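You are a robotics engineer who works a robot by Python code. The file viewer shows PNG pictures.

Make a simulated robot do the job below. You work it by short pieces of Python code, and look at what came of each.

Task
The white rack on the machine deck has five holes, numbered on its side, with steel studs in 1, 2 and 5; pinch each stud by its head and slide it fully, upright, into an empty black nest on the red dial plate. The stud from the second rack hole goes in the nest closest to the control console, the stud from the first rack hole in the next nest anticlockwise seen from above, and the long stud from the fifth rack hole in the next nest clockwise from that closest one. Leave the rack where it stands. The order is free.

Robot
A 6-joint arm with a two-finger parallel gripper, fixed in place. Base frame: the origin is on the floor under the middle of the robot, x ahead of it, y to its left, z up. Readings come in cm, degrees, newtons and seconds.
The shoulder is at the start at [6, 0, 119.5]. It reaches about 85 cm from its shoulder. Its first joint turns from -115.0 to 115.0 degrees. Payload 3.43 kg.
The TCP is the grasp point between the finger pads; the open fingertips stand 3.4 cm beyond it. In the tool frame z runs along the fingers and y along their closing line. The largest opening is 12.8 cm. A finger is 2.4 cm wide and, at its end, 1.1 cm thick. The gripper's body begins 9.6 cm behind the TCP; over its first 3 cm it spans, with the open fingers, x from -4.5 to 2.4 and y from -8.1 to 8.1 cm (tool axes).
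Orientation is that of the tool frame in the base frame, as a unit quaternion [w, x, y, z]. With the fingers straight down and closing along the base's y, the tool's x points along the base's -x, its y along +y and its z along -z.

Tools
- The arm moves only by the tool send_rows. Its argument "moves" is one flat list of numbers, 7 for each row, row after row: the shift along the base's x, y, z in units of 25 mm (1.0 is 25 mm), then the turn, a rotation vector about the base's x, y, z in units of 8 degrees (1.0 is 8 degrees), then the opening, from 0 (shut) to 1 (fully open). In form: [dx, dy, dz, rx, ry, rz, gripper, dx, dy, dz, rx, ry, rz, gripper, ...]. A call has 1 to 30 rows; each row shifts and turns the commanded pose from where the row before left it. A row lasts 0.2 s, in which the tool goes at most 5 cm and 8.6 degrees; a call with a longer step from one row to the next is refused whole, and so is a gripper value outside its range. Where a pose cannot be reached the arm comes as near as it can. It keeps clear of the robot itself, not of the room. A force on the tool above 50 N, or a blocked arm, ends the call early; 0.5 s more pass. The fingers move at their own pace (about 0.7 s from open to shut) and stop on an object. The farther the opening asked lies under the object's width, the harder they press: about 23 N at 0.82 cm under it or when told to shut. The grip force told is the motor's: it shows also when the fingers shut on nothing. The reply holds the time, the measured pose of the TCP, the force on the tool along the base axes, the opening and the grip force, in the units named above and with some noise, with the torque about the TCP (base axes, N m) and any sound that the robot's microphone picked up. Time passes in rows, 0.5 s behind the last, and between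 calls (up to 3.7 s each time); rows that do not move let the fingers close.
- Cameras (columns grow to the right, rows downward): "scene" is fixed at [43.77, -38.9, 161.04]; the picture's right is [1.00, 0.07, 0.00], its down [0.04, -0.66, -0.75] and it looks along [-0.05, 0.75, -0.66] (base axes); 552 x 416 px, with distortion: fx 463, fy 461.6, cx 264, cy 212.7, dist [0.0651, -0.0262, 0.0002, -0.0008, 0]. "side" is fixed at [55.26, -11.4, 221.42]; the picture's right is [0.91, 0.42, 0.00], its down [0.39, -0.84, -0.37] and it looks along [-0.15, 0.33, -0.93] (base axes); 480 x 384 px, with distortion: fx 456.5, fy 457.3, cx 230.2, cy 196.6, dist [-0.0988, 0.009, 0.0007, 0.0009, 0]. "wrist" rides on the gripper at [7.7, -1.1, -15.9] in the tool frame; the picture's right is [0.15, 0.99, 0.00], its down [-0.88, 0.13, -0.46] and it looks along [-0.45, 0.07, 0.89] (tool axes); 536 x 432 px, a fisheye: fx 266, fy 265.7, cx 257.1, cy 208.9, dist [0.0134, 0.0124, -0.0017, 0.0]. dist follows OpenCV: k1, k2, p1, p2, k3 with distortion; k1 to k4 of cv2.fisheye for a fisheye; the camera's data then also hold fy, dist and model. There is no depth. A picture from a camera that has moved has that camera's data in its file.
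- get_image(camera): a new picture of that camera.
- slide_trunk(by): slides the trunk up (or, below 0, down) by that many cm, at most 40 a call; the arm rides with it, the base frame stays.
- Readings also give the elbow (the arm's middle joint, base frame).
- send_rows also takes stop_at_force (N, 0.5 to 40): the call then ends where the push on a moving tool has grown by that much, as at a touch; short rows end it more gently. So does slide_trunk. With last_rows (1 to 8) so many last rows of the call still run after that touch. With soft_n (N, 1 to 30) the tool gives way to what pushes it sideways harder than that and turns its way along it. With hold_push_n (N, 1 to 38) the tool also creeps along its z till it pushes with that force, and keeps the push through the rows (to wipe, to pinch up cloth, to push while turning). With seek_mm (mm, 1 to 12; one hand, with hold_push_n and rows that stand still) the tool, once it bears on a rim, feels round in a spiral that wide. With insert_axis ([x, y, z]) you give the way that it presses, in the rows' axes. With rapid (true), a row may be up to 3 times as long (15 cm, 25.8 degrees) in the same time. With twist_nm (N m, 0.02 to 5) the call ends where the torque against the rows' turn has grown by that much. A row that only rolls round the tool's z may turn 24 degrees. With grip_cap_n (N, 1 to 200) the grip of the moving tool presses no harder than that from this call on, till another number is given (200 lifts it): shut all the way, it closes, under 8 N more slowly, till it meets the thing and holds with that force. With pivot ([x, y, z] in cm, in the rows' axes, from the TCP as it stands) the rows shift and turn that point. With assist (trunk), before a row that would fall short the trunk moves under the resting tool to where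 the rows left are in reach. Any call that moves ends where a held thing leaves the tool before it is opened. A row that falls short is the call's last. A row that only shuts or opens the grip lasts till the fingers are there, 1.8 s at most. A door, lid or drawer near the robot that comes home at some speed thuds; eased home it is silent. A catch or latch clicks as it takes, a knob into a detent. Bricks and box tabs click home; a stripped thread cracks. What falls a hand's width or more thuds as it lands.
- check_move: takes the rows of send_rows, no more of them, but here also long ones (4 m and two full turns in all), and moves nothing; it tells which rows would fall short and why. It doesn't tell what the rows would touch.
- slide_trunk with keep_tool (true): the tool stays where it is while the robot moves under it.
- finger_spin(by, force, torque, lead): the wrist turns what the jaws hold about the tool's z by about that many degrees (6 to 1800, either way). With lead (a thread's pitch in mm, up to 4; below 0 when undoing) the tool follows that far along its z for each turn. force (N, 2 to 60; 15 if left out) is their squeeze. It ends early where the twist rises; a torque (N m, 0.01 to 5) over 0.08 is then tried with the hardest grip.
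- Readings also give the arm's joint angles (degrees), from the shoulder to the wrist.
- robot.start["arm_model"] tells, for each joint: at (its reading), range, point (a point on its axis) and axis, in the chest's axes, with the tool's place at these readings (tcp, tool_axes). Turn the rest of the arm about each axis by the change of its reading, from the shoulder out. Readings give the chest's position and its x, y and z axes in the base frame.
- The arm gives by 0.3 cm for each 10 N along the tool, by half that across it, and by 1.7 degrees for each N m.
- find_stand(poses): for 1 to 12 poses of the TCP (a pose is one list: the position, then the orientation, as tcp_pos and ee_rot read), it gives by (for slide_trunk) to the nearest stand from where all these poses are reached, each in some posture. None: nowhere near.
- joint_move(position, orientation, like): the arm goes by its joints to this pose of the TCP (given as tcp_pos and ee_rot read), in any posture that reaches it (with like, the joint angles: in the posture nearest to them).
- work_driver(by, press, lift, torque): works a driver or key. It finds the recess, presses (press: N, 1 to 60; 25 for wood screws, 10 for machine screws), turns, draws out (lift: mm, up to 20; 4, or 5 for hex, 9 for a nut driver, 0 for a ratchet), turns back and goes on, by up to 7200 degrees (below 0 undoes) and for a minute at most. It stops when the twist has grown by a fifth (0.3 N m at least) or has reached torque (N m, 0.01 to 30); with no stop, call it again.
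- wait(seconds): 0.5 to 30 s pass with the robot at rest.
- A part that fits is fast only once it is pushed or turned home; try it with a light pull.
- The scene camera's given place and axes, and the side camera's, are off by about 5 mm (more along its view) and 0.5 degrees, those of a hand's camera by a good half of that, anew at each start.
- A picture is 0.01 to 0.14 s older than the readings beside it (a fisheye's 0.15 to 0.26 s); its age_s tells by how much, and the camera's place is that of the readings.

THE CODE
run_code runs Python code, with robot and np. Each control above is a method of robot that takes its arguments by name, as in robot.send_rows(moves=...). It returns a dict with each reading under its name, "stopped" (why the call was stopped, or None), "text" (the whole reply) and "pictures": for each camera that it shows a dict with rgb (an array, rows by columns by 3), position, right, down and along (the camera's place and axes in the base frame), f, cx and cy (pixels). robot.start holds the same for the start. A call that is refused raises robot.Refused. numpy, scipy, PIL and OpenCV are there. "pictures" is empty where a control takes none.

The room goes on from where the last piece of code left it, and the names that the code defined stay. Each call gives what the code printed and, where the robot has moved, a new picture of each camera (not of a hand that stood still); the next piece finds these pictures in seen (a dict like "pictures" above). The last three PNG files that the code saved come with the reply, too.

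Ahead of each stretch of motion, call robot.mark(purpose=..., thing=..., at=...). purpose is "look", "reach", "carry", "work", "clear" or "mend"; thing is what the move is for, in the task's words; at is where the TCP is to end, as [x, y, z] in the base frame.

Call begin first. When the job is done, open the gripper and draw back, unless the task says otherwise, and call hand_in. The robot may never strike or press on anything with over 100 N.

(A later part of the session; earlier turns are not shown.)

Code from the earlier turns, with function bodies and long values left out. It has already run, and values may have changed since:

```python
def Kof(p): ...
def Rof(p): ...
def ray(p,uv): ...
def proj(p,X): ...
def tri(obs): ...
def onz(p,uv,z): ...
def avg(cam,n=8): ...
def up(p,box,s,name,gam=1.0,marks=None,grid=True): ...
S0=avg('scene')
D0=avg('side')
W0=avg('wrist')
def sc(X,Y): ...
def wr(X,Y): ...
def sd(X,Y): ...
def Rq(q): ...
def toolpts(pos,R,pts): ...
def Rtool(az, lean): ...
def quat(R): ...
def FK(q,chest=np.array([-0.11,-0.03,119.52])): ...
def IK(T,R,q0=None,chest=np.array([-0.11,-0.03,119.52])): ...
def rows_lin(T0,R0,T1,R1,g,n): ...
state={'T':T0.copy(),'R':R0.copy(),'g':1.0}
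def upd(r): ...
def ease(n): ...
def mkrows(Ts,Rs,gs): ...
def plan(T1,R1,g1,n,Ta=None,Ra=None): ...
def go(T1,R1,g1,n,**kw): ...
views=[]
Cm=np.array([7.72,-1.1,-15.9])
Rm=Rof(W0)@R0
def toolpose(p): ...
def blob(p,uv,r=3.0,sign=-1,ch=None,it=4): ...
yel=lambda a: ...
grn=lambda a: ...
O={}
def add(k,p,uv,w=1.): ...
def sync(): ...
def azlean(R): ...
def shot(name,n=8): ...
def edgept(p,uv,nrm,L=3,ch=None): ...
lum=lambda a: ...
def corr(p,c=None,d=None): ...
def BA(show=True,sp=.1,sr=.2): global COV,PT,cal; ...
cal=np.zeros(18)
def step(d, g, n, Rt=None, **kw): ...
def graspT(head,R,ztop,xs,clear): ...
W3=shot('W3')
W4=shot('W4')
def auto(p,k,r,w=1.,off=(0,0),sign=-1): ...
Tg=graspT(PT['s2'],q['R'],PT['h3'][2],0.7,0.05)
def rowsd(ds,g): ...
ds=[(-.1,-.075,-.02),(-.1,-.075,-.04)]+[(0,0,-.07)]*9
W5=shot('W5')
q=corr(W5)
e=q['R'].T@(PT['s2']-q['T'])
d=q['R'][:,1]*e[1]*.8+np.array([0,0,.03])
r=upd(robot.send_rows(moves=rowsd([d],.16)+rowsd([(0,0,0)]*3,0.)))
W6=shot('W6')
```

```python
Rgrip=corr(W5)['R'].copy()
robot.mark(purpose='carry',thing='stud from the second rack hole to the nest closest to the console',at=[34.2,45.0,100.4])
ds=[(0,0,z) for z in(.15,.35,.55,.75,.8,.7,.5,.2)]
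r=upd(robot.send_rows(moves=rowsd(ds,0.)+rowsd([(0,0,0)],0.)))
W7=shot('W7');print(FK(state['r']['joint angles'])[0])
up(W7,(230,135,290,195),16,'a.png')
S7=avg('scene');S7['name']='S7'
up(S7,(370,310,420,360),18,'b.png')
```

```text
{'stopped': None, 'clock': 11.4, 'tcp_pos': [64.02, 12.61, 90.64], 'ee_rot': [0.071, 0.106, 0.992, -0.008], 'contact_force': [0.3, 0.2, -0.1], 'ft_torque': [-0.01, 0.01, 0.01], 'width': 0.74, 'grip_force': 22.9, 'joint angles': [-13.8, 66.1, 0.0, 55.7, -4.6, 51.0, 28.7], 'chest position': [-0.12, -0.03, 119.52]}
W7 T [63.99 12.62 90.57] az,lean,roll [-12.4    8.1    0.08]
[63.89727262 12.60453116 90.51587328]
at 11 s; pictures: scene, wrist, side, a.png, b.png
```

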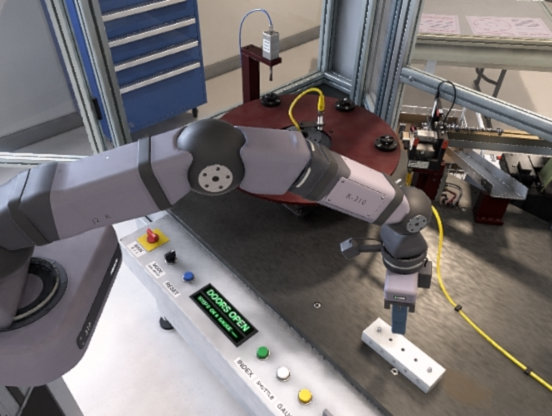

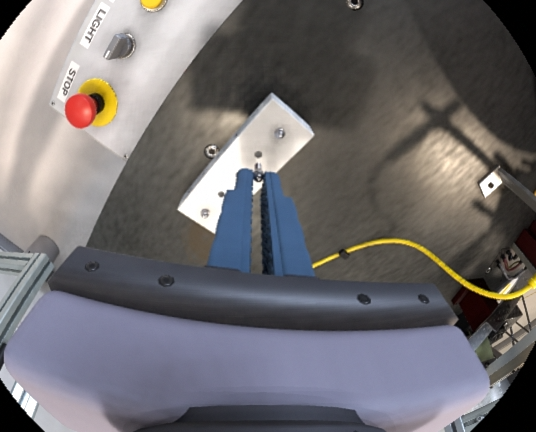

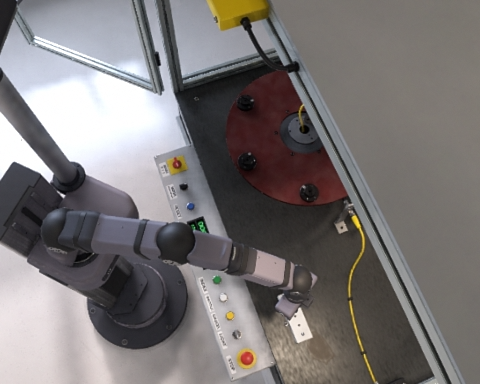

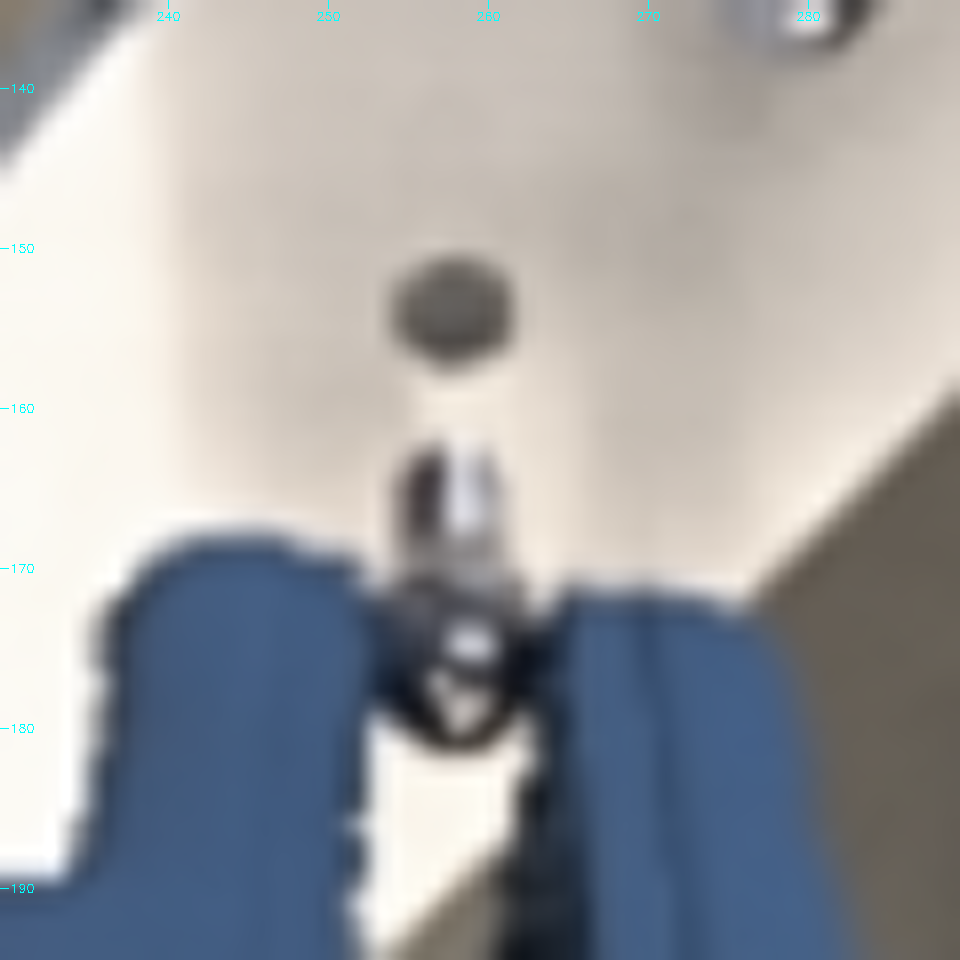

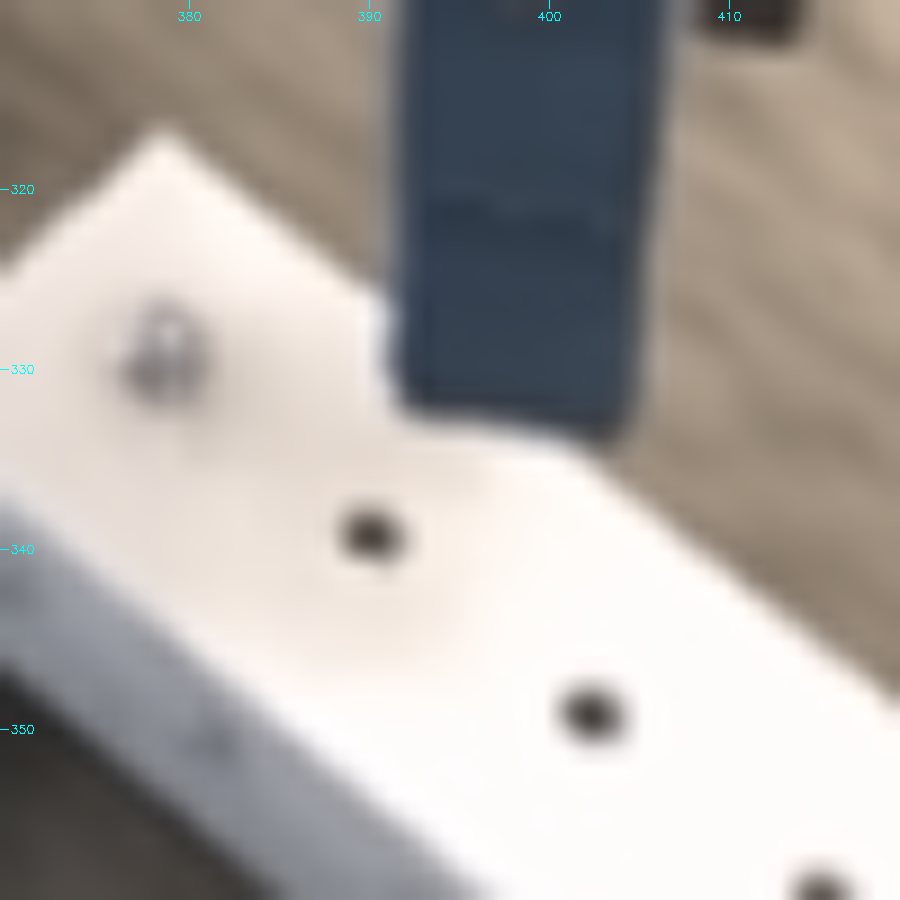

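```python
add('h2',W7,blob(W7,(257.8,153.9),5));add('h2',S7|{'name':'S0'},blob(S7,(390.2,339.3),3))
add('s1',W7,(279.2,132.0),.4);auto(W7,'bolt',4,off=(0,0));auto(W7,'foot',4);auto(W7,'scr2',2.2,.6);auto(W7,'scr',2.5,.6);auto(W7,'bolt2',3.3,.3)
BA(show=['h2','s2','h3','nM'])
def camtool(): # wrist camera in the tool frame
    p=dict(W0);p['T']=np.zeros(3);p['R']=np.eye(3);p['position']=Cm.copy();p['right'],p['down'],p['along']=Rm
    return corr(p,cal,np.zeros(6))
CT=camtool()
q=corr(W5);ax=q['R'].T@np.array([0,0,-1.]);seat=q['R'].T@(np.array([*PT['s2'][:2],PT['h3'][2]])-q['T']);seat[1]=0
print('seat',seat,'ax',ax)
for L in(-.6,0,1.2,1.4,1.6,1.8): print(L,proj(CT,seat+ax*L).round(1))
up(W7,(243,150,273,190),26,'a.png',marks=proj(CT,[seat+ax*L for L in(-.6,0,1.6)]))
def spline(Tw,Rw,g,n,vmax=4.6):
    # smooth path through control points (Bezier), orientation slerped
    from math import comb
    Tw=np.array(Tw,float);m=len(Tw)-1;u=np.linspace(0,1,400)
    C=sum(comb(m,i)*(u**i*(1-u)**(m-i))[:,None]*Tw[i] for i in range(m+1))
    s=np.r_[0,np.cumsum(np.linalg.norm(np.diff(C,axis=0),axis=1))];s/=s[-1]
    e=ease(n);Ts=[np.array([np.interp(v,s,C[:,j]) for j in range(3)]) for v in e]
    Rs=[Rtool(*(np.array(Rw[0])+(np.array(Rw[1])-np.array(Rw[0]))*v)) for v in e]
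    return mkrows(Ts,Rs,[g]*(n+1)),Ts,Rs
tipT=seat+ax*1.6
RM=Rtool(-33,8.0);TM=PT['nM']+[0,0,4.0]-RM@tipT
Ta=corr(W7)['T']
rows,Ts,Rs=spline([Ta,Ta+[-3,3,14],TM+[7,-9,5],TM],[(-12,8),(-33,8)],0.,17)
print(TM,np.abs(np.array(rows).reshape(-1,7)).max(0),robot.check_move(moves=rows)['text'])
qq=state['r']['joint angles']
for T,R in zip(Ts,Rs): qq,e=IK(T,R,qq);print(T.round(1),qq.round(0))
```

```text
bolt [211.5 151.4] (211.54, 151.23)
foot [488.5 183.9] (490.42, 184.91)
scr2 [125.8 156.8] (124.66, 155.86)
scr [ 53.1 103.9] (52.28, 102.9)
bolt2 [351.7   2.5] (354.15, 1.49)
W0 [ 0.04 -0.01 -0.03  0.1  -0.09  0.02]
W1 [-0.07 -0.02  0.04  0.02  0.15 -0.11]
W2 [-0.06 -0.08  0.4  -0.07  0.09 -0.02]
W4 [-0.    0.06 -0.06  0.07 -0.04  0.01]
W5 [ 0.01  0.08  0.01  0.05 -0.07 -0.04]
W7 [ 0.1  -0.02 -0.21 -0.14 -0.01  0.11]
cal [ 0.02  0.05  0.05  0.04 -0.03 -0.08 -0.36  0.07 -0.08  0.51  0.28 -0.08
 -0.    0.07 -0.39  0.27  0.22  0.03] sd [0.06 0.07 0.08 0.18 0.15 0.18] cost 30.4 263
h3 [65.79 10.64 82.93] [0.1  0.06 0.16] {'W0': [0.1, 0.0], 'W1': [0.2, -0.0], 'W2': [-0.5, 0.1], 'S0': [-0.0, -0.0], 'D0': [0.0, 0.0]}
s2 [63.78 12.62 83.21] [0.1  0.05 0.17] {'W0': [0.1, 0.1], 'W1': [-0.0, -0.0], 'W2': [-0.2, 0.1], 'W4': [0.1, 0.1], 'W5': [0.2, -0.1], 'S0': [-0.1, 0.1], 'D0': [0.0, -0.1]}
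nM [33.95 45.14 96.92] [0.13 0.27 0.34] {'W0': [0.0, -0.0], 'D0': [0.1, 0.1]}
h2 [63.78 12.61 82.9 ] [0.1  0.06 0.17] {'W7': [-0.0, -0.0], 'S0': [0.1, -0.0]}
seat [0.89319894 0.         3.43736717] ax [ 1.40932362e-01 -7.10488853e-04  9.90018972e-01]
-0.6 [[257.8 177.1]]
0 [[257.9 173.4]]
1.2 [[258.2 166.6]]
1.4 [[258.2 165.5]]
1.6 [[258.2 164.4]]
1.8 [[258.3 163.4]]
[ 34.29032776  44.91526578 106.04921164] [1.03336432e+00 1.10692997e+00 8.50256169e-01 8.15858901e-17
 1.31170289e-16 2.04421942e-01 0.00000000e+00] every row is in reach
[64.1 12.6 90.4] [-14.  67.   0.  54.  -4.  52.  28.]
[63.8 12.9 91.6] [-14.  65.   0.  56.  -5.  52.  29.]
[63.1 13.6 93.4] [-15.  62.   0.  59.  -5.  53.  31.]
[62.1 14.6 95.4] [-16.  58.   0.  62.  -5.  53.  34.]
[60.7 16.  97.6] [-18.  54.   0.  65.  -5.  54.  37.]
[59.  17.9 99.6] [-21.  50.   0.  69.  -6.  55.  41.]
[ 56.9  20.  101.5] [-24.  46.   0.  72.  -6.  56.  46.]
[ 54.5  22.5 103.2] [-28.  43.   0.  75.  -7.  57.  51.]
[ 52.1  25.1 104.7] [-32.  40.   0.  77.  -8.  59.  57.]
[ 49.5  27.8 105.8] [-36.  38.   0.  78.  -8.  60.  63.]
[ 46.9  30.6 106.7] [-40.  37.   0.  78.  -8.  62.  69.]
[ 44.4  33.3 107.3] [-45.  37.   0.  77.  -8.  64.  75.]
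[ 42.   35.9 107.6] [-49.  37.   0.  76.  -9.  66.  80.]
[ 39.8  38.4 107.7] [-52.  38.   0.  73.  -9.  67.  85.]
[ 37.9  40.6 107.5] [-56.  40.   0.  71.  -9.  69.  89.]
[ 36.3  42.5 107.1] [-58.  42.   0.  68.  -9.  70.  93.]
[ 35.1  43.9 106.5] [-60.  44.   0.  66.  -8.  71.  95.]
[ 34.3  44.9 106. ] [-61.  45.   0.  64.  -8.  71.  97.]
at 11 s; pictures: scene, wrist, side, a.png
```

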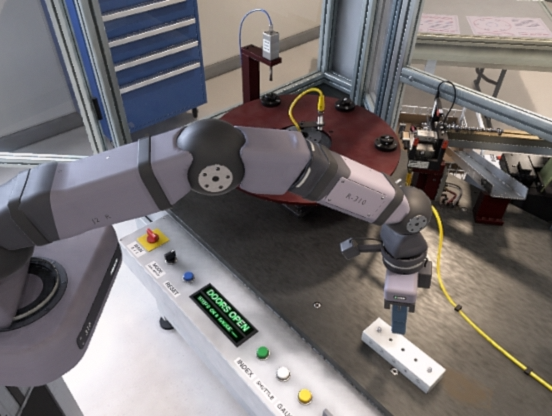

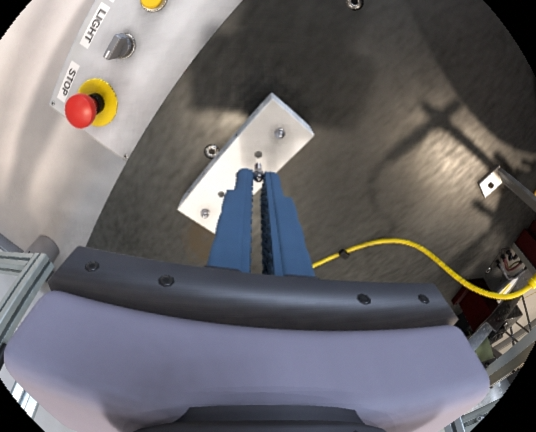

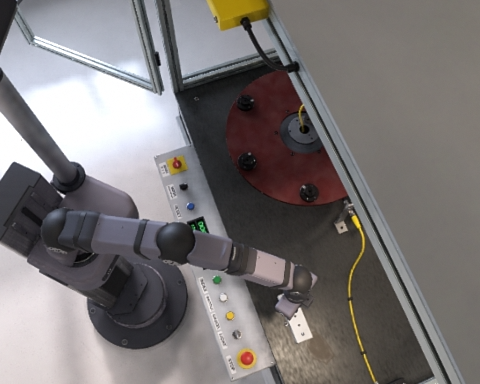

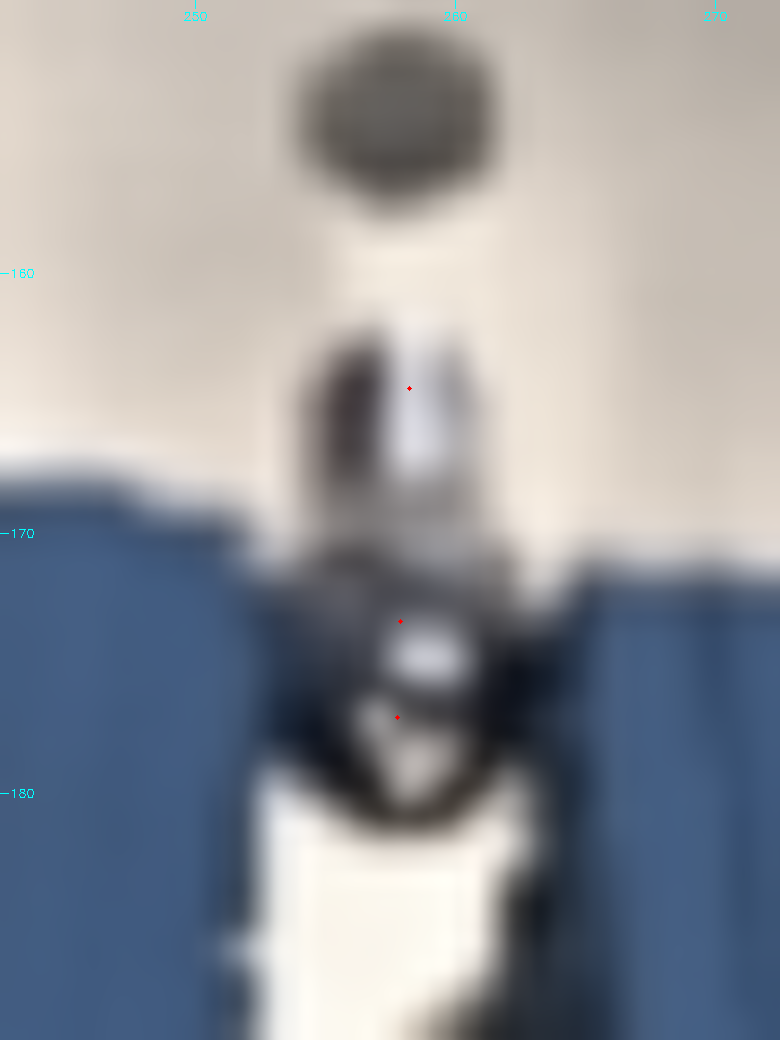

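```python
rows,Ts,Rs=spline([Ta,Ta+[-3,3,14],TM+[7,-9,5],TM],[(-12,8),(-33,8)],0.,14)
robot.mark(purpose='carry',thing='stud from the second rack hole to the nest closest to the console',at=[float(v) for v in TM-[0,0,5.6]])
r=upd(robot.send_rows(moves=rows+rowsd([(0,0,0)]*2,0.)))
W8=shot('W8',12);print(FK(state['r']['joint angles'])[0])
up(W8,(215,110,305,200),11,'a.png',gam=.5,marks=proj(corr(W8),[PT['nM']]))
S8=avg('scene');S8['name']='S8'
up(S8,(225,135,275,190),18,'b.png',gam=.5)
```

```text
{'stopped': None, 'clock': 15.0, 'tcp_pos': [34.4, 44.79, 106.07], 'ee_rot': [0.07, 0.285, 0.956, -0.018], 'contact_force': [-0.6, -0.8, -1.0], 'ft_torque': [0.0, -0.01, 0.01], 'width': 0.74, 'grip_force': 23.3, 'joint angles': [-61.5, 44.7, 0.0, 65.5, -8.7, 70.4, 97.6], 'chest position': [-0.11, -0.02, 119.52]}
W8 T [ 34.29  44.58 106.2 ] az,lean,roll [-33.18   8.16   0.24]
[ 34.25462681  44.71350415 106.15086851]
at 15 s; pictures: scene, wrist, side, a.png, b.png
```

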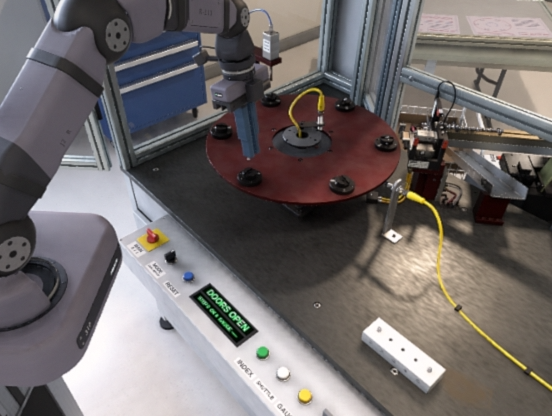

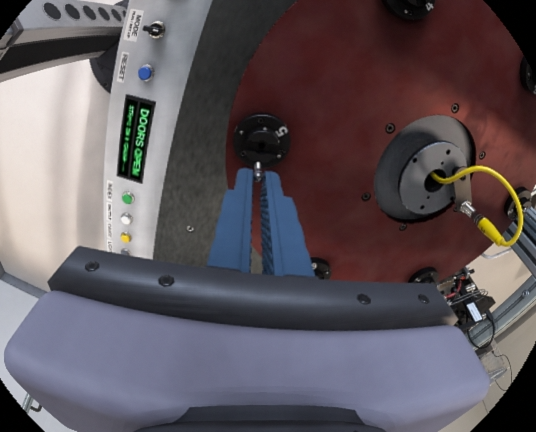

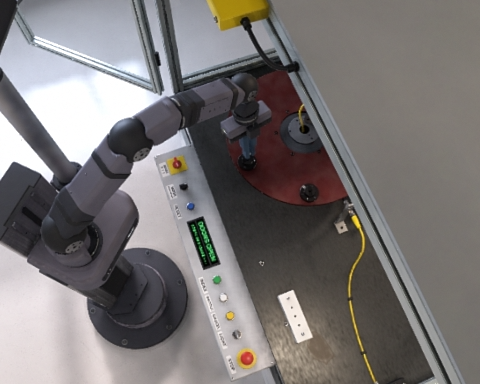

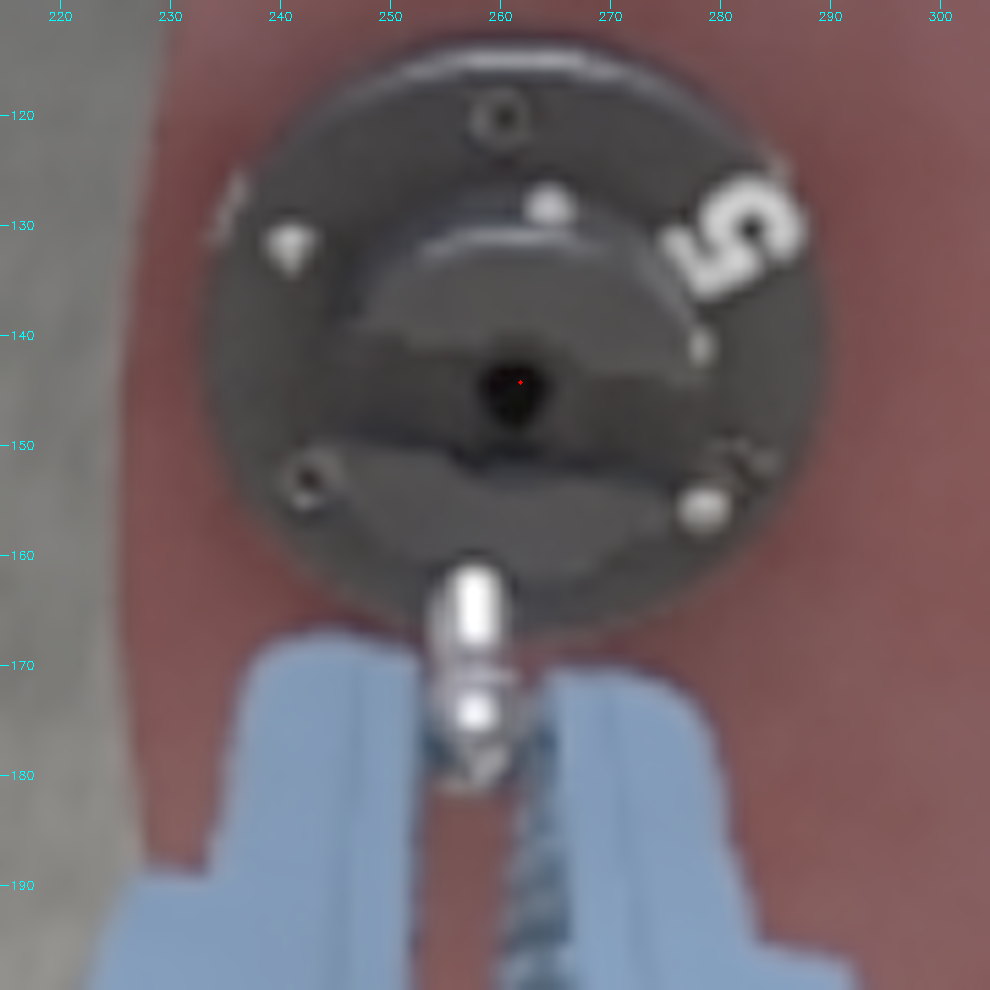

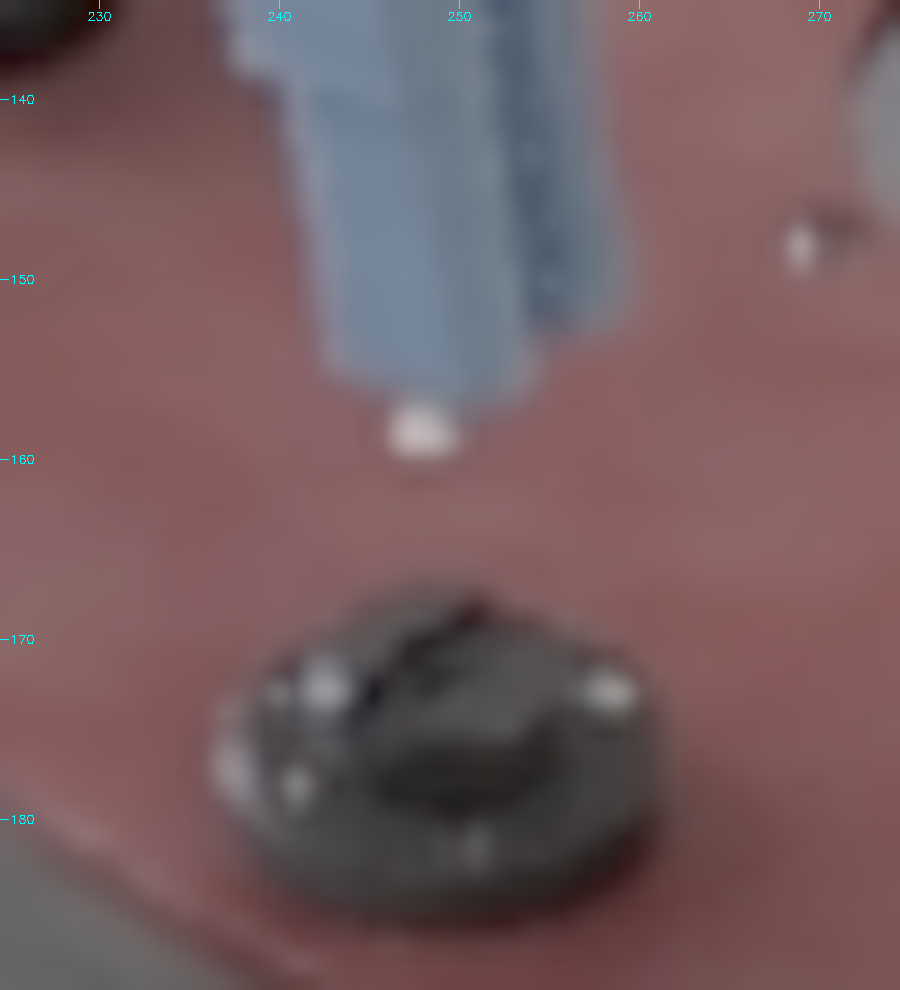

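```python
def upc(p,box,s,name,lo,hi,marks=None,g=1.):
    q=dict(p);q['f32']=np.clip((p['f32']-lo)/(hi-lo),0,1)*255;up(q,box,s,name,gam=g,marks=marks)
upc(W8,(240,124,284,168),22,'a.png',0,40)
ks=['hubA','hubB','hubC','hubD','hubE','grn','bolt2']
up(W8,(350,90,500,240),7,'b.png',gam=.6,marks=proj(corr(W8),[PT[k] for k in ks]))
up(W8,(100,40,210,250),5,'c.png',marks=proj(corr(W8),[PT[k] for k in ks]))
```

```text
at 15 s; pictures: a.png, b.png, c.png
```

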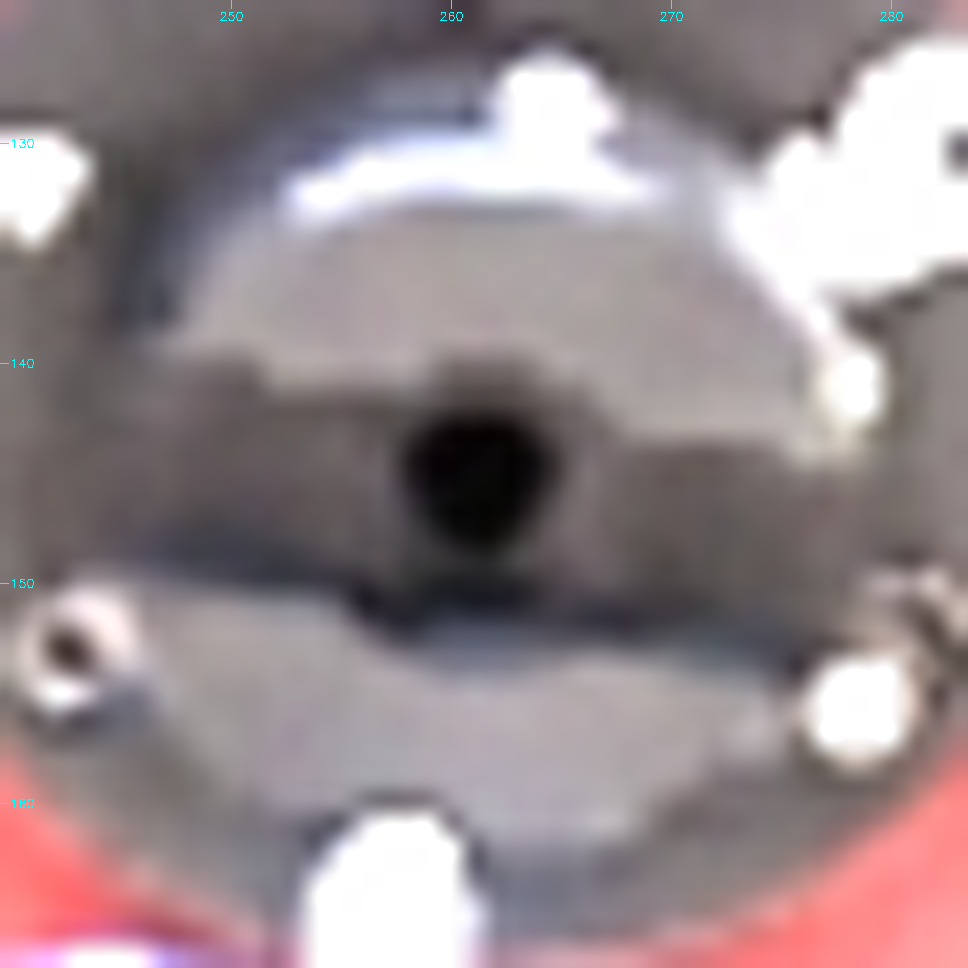

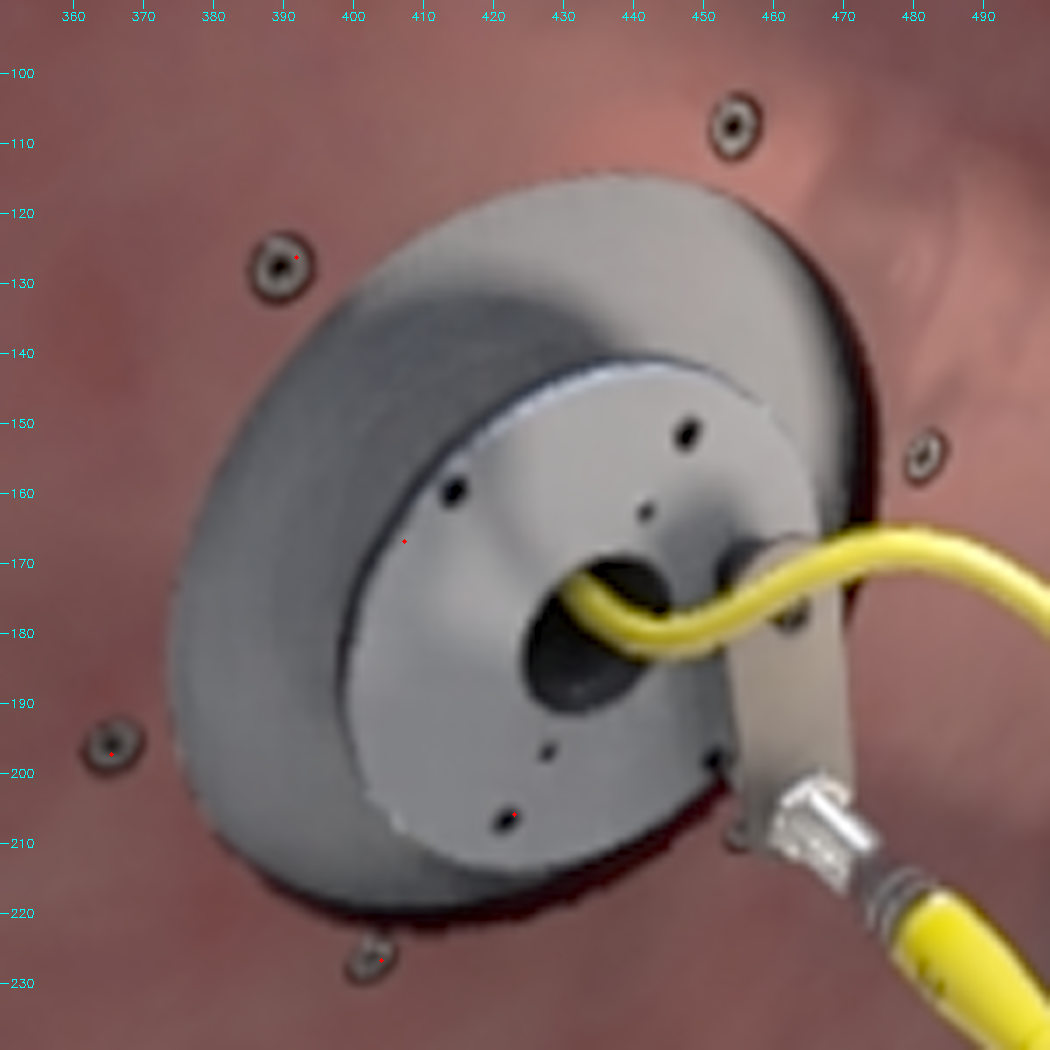

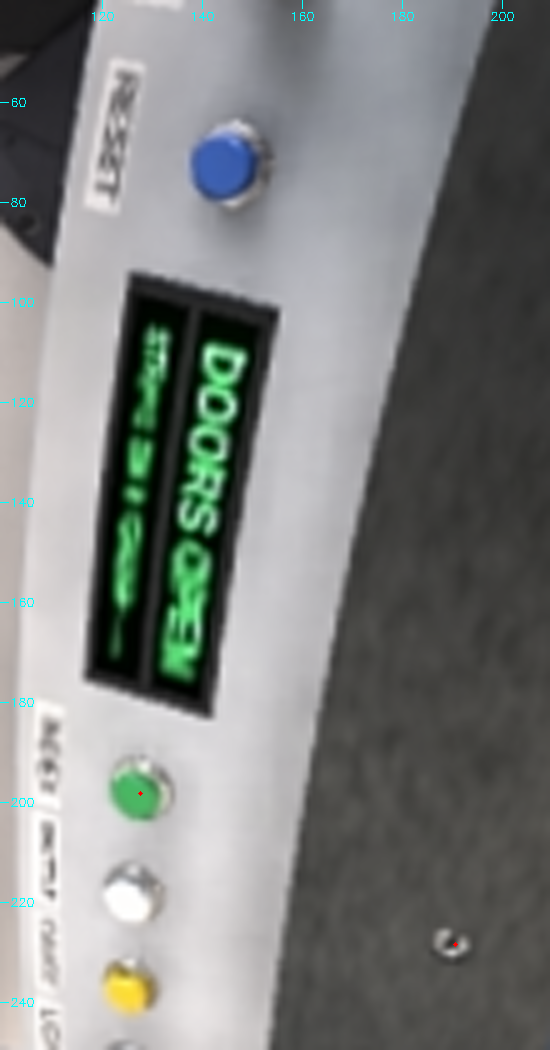

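```python
add('hubE',D0,(289.7,130.7),.5)
for k,uv,r_,w in(('hubA',(389.6,127.6),2.6,1),('hubB',(365.6,195.9),2.3,1),('hubC',(402.8,226.2),2,.5),('hubD',(421.9,206.6),3,1),('hubE',(414.4,159.8),2.6,.8)):
    b=blob(W8,uv,r_);add(k,W8,b,w);print(k,b)
add('hubF',W8,blob(W8,(447.7,151.5),3));add('hubF',W0,blob(W0,(496,196.8),2),.7);add('hubF',D0,blob(D0,(296.8,119.8),2),.7);add('hubF',S8|{'name':'S0'},blob(S8,(289.2,129.7),2),.6)
add('hubG',W8,blob(W8,(454.3,107.5),2.2));add('hubG',W0,(505,177.6),.4);add('hubG',D0,(286.9,111.2),.4)
add('grn',W8,blob(W8,(126.5,198),7,1,grn),.6);add('yel',W8,blob(W8,(125,237),6.5,1,yel),.5);add('bolt2',W8,blob(W8,(190,228.3),1.8),.5)
blu=lambda a:a[...,2]-(a[...,0]+a[...,1])/2
add('blu',W8,blob(W8,(144.5,72.7),9,1,blu),.6);add('blu',W0,blob(W0,(344,35.5),8,1,blu),.6);add('blu',S0,blob(S0,(188,276),7,1,blu),.6)
add('dA',W8,blob(W8,(241,131.6),3.3,1));add('dA',W0,blob(W0,(442.2,118.2),2.5,1));add('dA',S0,blob(S0,(241,178.1),2,1),.6)
add('dB',W8,blob(W8,(278.5,155.8),3.3,1));add('dB',W0,blob(W0,(445.9,143.9),2.5,1));add('dB',D0,blob(D0,(254,160),2,1),.6)
add('nM',W8,(261.3,145.3),.8)
for k in('hubA','hubB','hubC'):
    for n in('W0','S0','D0'):
        if n in O[k]: O[k][n]=(O[k][n][0],.25)
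BA(show=['nM','dA','dB','hubA','hubB','hubC','hubD','hubE','hubF','hubG','grn','blu','yel','bolt2','h3'],sp=.12)
CT=camtool();q=corr(W8)
tipT=seat+ax*1.55
tipW=q['T']+q['R']@tipT;print('tool',q['T'],azlean(q['R']),'tip',tipW,'bore-tip',PT['nM']-tipW,'axis',q['R']@ax)
print('scene tip',proj(corr(S0),tipW),'seen',blob(S8,(247.9,158.5),3,1))
print(proj(CT,tipT))
```

```text
hubA (389.49, 127.61)
hubB (365.47, 195.8)
hubC (403.97, 227.53)
hubD (421.89, 206.77)
hubE (414.4, 159.71)
W0 [ 0.07 -0.02  0.01  0.06 -0.05  0.  ]
W1 [-0.08 -0.02  0.04  0.    0.16 -0.12]
W2 [-0.07 -0.08  0.39 -0.08  0.08 -0.03]
W4 [-0.01  0.07 -0.07  0.07 -0.04  0.01]
W5 [ 0.    0.09  0.    0.04 -0.07 -0.04]
W7 [ 0.1  -0.02 -0.22 -0.14  0.01  0.1 ]
W8 [ 0.01  0.   -0.02  0.1  -0.1   0.07]
cal [-0.01  0.06  0.04  0.01 -0.12 -0.13 -0.36  0.2  -0.08  0.42  0.28 -0.09
  0.04  0.08 -0.35  0.26  0.24  0.01] sd [0.05 0.06 0.08 0.16 0.14 0.15] cost 31.8 319
h3 [65.77 10.65 82.93] [0.1  0.07 0.14] {'W0': [0.1, 0.0], 'W1': [0.2, -0.1], 'W2': [-0.5, 0.1], 'S0': [-0.0, -0.0], 'D0': [0.0, 0.0]}
bolt2 [50.15 21.89 80.  ] [0.08 0.07 0.15] {'W0': [-0.4, -0.7], 'W1': [0.2, 0.1], 'W2': [0.0, 0.1], 'W7': [-0.5, -0.4], 'W8': [-0.0, 0.3], 'S0': [0.2, -0.0]}
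yel [47.72  3.13 77.41] [0.09 0.08 0.16] {'W0': [0.1, 0.1], 'W1': [-0.1, 0.0], 'W8': [0.1, -0.1], 'S0': [-0.0, -0.0], 'D0': [-0.0, 0.0]}
grn [39.18 11.59 77.5 ] [0.08 0.09 0.16] {'W0': [-0.1, 0.1], 'W8': [0.1, -0.1], 'S0': [-0.0, -0.0], 'D0': [-0.1, -0.1]}
nM [33.98 45.1  97.06] [0.1  0.1  0.14] {'W0': [0.0, 0.1], 'W8': [-0.1, -0.1], 'D0': [0.1, 0.0]}
hubA [37.97 58.29 95.15] [0.16 0.14 0.27] {'W0': [-0.3, -0.3], 'W8': [0.0, 0.0], 'D0': [-0.6, 0.3]}
hubB [45.44 53.69 95.09] [0.14 0.11 0.19] {'W0': [-0.3, -0.7], 'W8': [0.0, 0.0], 'S0': [0.1, 0.3], 'D0': [-0.2, -0.4]}
hubC [52.84 58.09 95.25] [0.17 0.14 0.2 ] {'W0': [0.3, 0.4], 'W8': [-0.1, -0.1], 'S0': [-0.1, -0.3], 'D0': [0.5, 0.1]}
hubD [49.06 60.42 96.6 ] [0.13 0.13 0.16] {'W0': [-0.0, 0.1], 'W8': [0.0, -0.0], 'S0': [-0.0, 0.0], 'D0': [-0.1, 0.1]}
hubE [41.97 60.01 96.59] [0.13 0.13 0.17] {'W0': [-0.0, 0.0], 'W8': [0.0, 0.0], 'D0': [-0.1, -0.1]}
hubF [42.53 64.54 96.62] [0.13 0.14 0.17] {'W0': [-0.1, 0.1], 'W8': [-0.0, -0.0], 'S0': [-0.0, -0.1], 'D0': [0.0, -0.2]}
hubG [38.32 67.1  95.01] [0.15 0.19 0.24] {'W0': [-0.1, -0.0], 'W8': [0.0, 0.0], 'D0': [-0.1, 0.1]}
blu [20.42 30.24 77.58] [0.11 0.13 0.18] {'W0': [0.1, -0.1], 'W8': [0.0, 0.1], 'S0': [0.0, 0.1]}
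dA [32.15 43.79 96.3 ] [0.09 0.1  0.14] {'W0': [0.0, -0.1], 'W8': [0.0, 0.0], 'S0': [0.1, 0.1]}
dB [35.97 46.11 96.32] [0.1  0.09 0.14] {'W0': [0.0, -0.0], 'W8': [0.0, 0.0], 'D0': [0.0, 0.0]}
tool [ 34.30316435  44.57556764 106.1809167 ] [-33.12   8.19   0.39] tip [ 33.99266552  44.81771027 101.10150071] bore-tip [-0.01287902  0.28094932 -4.04062281] axis [ 0.00453398  0.00425058 -0.99998069]
scene tip [[248.75068955 158.79402056]] seen (247.89, 158.36)
[[258.21352542 164.7130756 ]]
at 15 s; pictures: none, as the robot has not moved
```

```python
def fingerpts(w): return np.array([[x,s*y,3.4] for s in(-1,1) for x in(1.2,-1.2) for y in(w/2+.12,w/2+1.2)])
def circ(c,r,n=16): return [np.array(c)+r*np.array([np.cos(a),np.sin(a),0]) for a in np.linspace(0,2*np.pi,n,endpoint=False)]
m=proj(corr(S0),np.vstack([toolpts(q['T'],q['R'],fingerpts(.74)),circ(tipW,.26,8),circ(PT['nM'],.3,8),circ(PT['nM']+[0,0,-.9],2.75,24)]))
up(S8,(232,145,268,190),24,'a.png',gam=.55,marks=m)
m=proj(q,np.vstack([circ(PT['nM'],.3,8),circ(PT['nM']+[0,0,.35],1.55,24),circ(PT['nM']+[0,0,-.9],2.75,32),circ(tipW,.26,8)]))
up(W8,(228,108,296,185),14,'b.png',gam=.45,marks=m)
```

```text
at 15 s; pictures: a.png, b.png
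```

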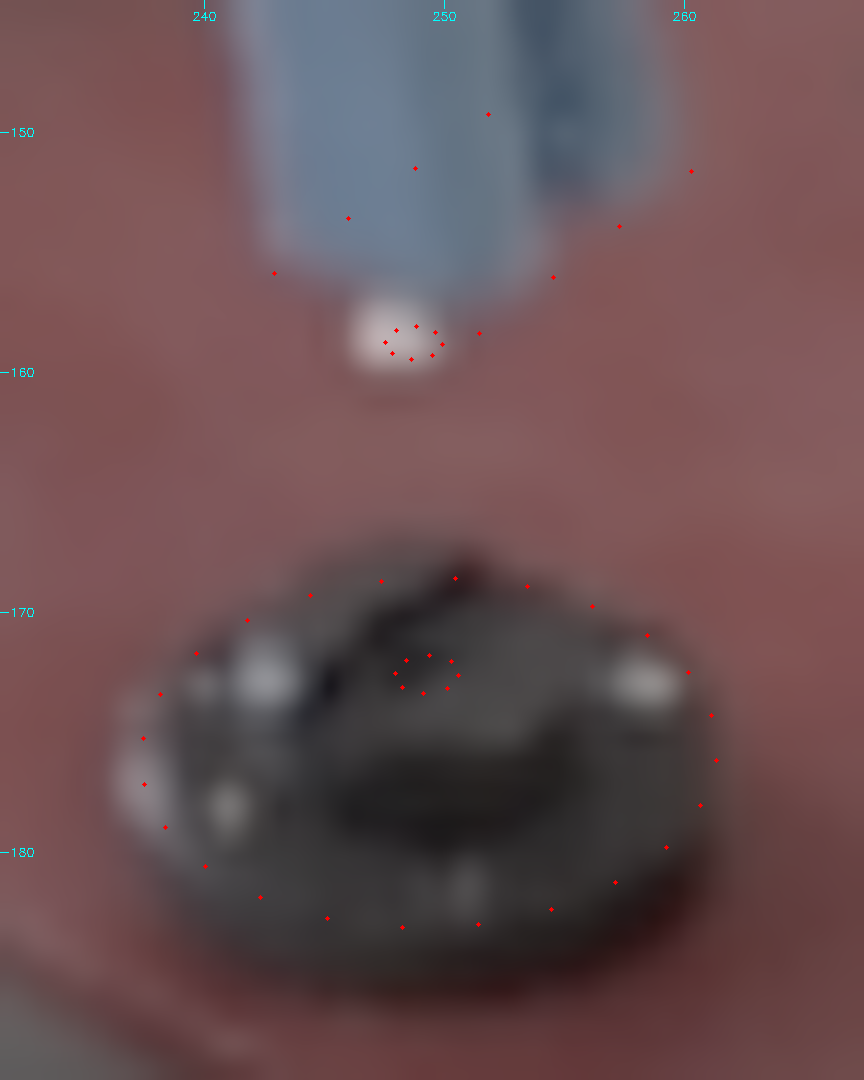

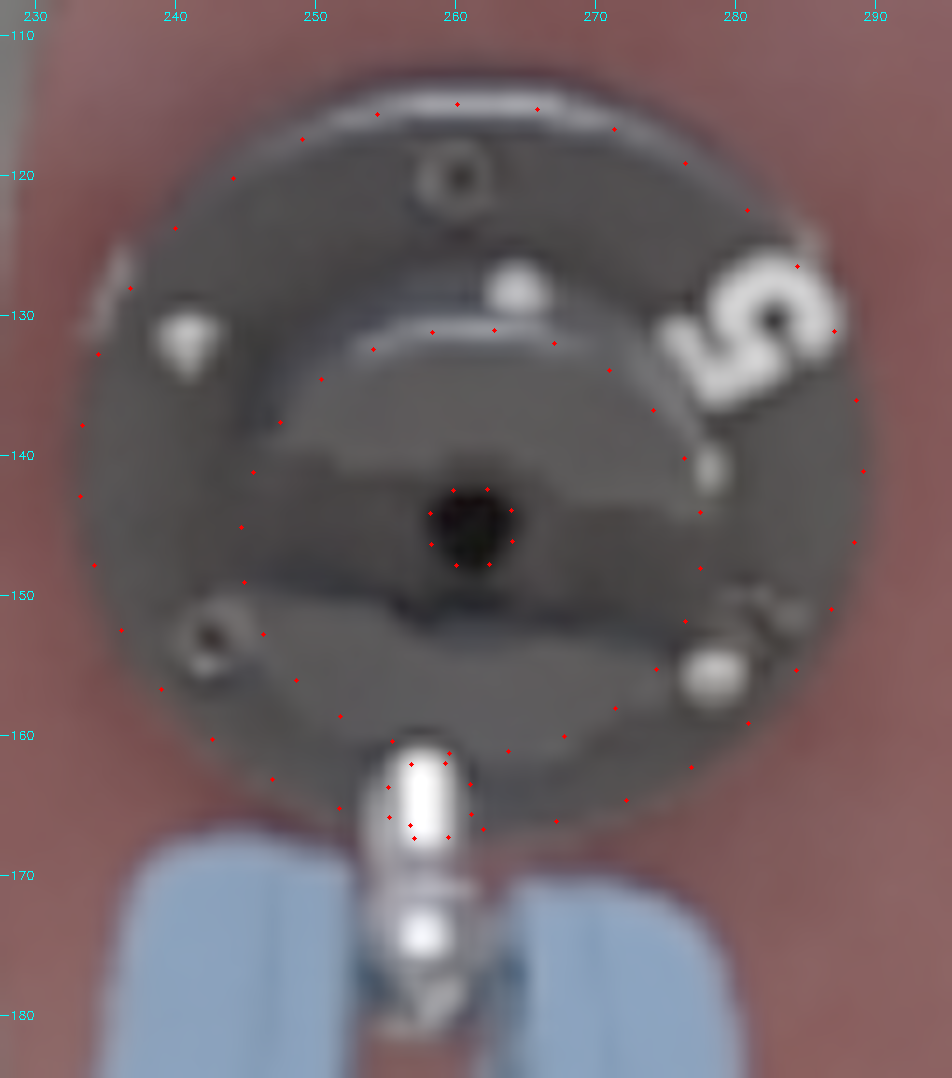

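```python
def tip_from_pixel(uv,seat,ax,L):
    # point on the wrist ray through uv that lies L below the seat
    o,d=ray(CT,uv);t=(L-(o-seat)@ax)/(d@ax);return o+t*d
tipT=tip_from_pixel((257.5,164.5),seat,ax,1.55);print(tipT,seat+ax*1.55)
tipW=q['T']+q['R']@tipT
d=PT['nM']+[0,0,.7]-tipW;print(d)
e=np.diff(ease(6))
r=upd(robot.send_rows(moves=rowsd([d*v for v in e]+[(0,0,0)]*2,0.)))
W9=shot('W9',12);print(FK(state['r']['joint angles'])[0])
up(W9,(222,120,296,195),13,'a.png',gam=.45,marks=proj(corr(W9),[PT[k] for k in('nM','dA','dB')]))
S9=avg('scene');S9['name']='S9'
up(S9,(232,150,268,190),24,'b.png',gam=.55)
```

```text
[ 1.12184917 -0.06166874  4.97040038] [ 1.11164410e+00 -1.10125772e-03  4.97189657e+00]
[ 0.02884927  0.32604262 -3.34024193]
{'stopped': None, 'clock': 16.7, 'tcp_pos': [34.48, 45.25, 102.7], 'ee_rot': [0.07, 0.285, 0.956, -0.018], 'contact_force': [0.1, -0.5, 0.0], 'ft_torque': [0.0, -0.02, 0.03], 'width': 0.74, 'grip_force': 22.9, 'joint angles': [-61.7, 48.1, 0.0, 66.1, -8.9, 66.5, 98.4], 'chest position': [-0.11, -0.03, 119.52]}
W9 T [ 34.39  45.25 102.72] az,lean,roll [-33.13   8.19   0.29]
[ 34.30651828  45.23168787 102.67904687]
at 17 s; pictures: scene, wrist, side, a.png, b.png
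```

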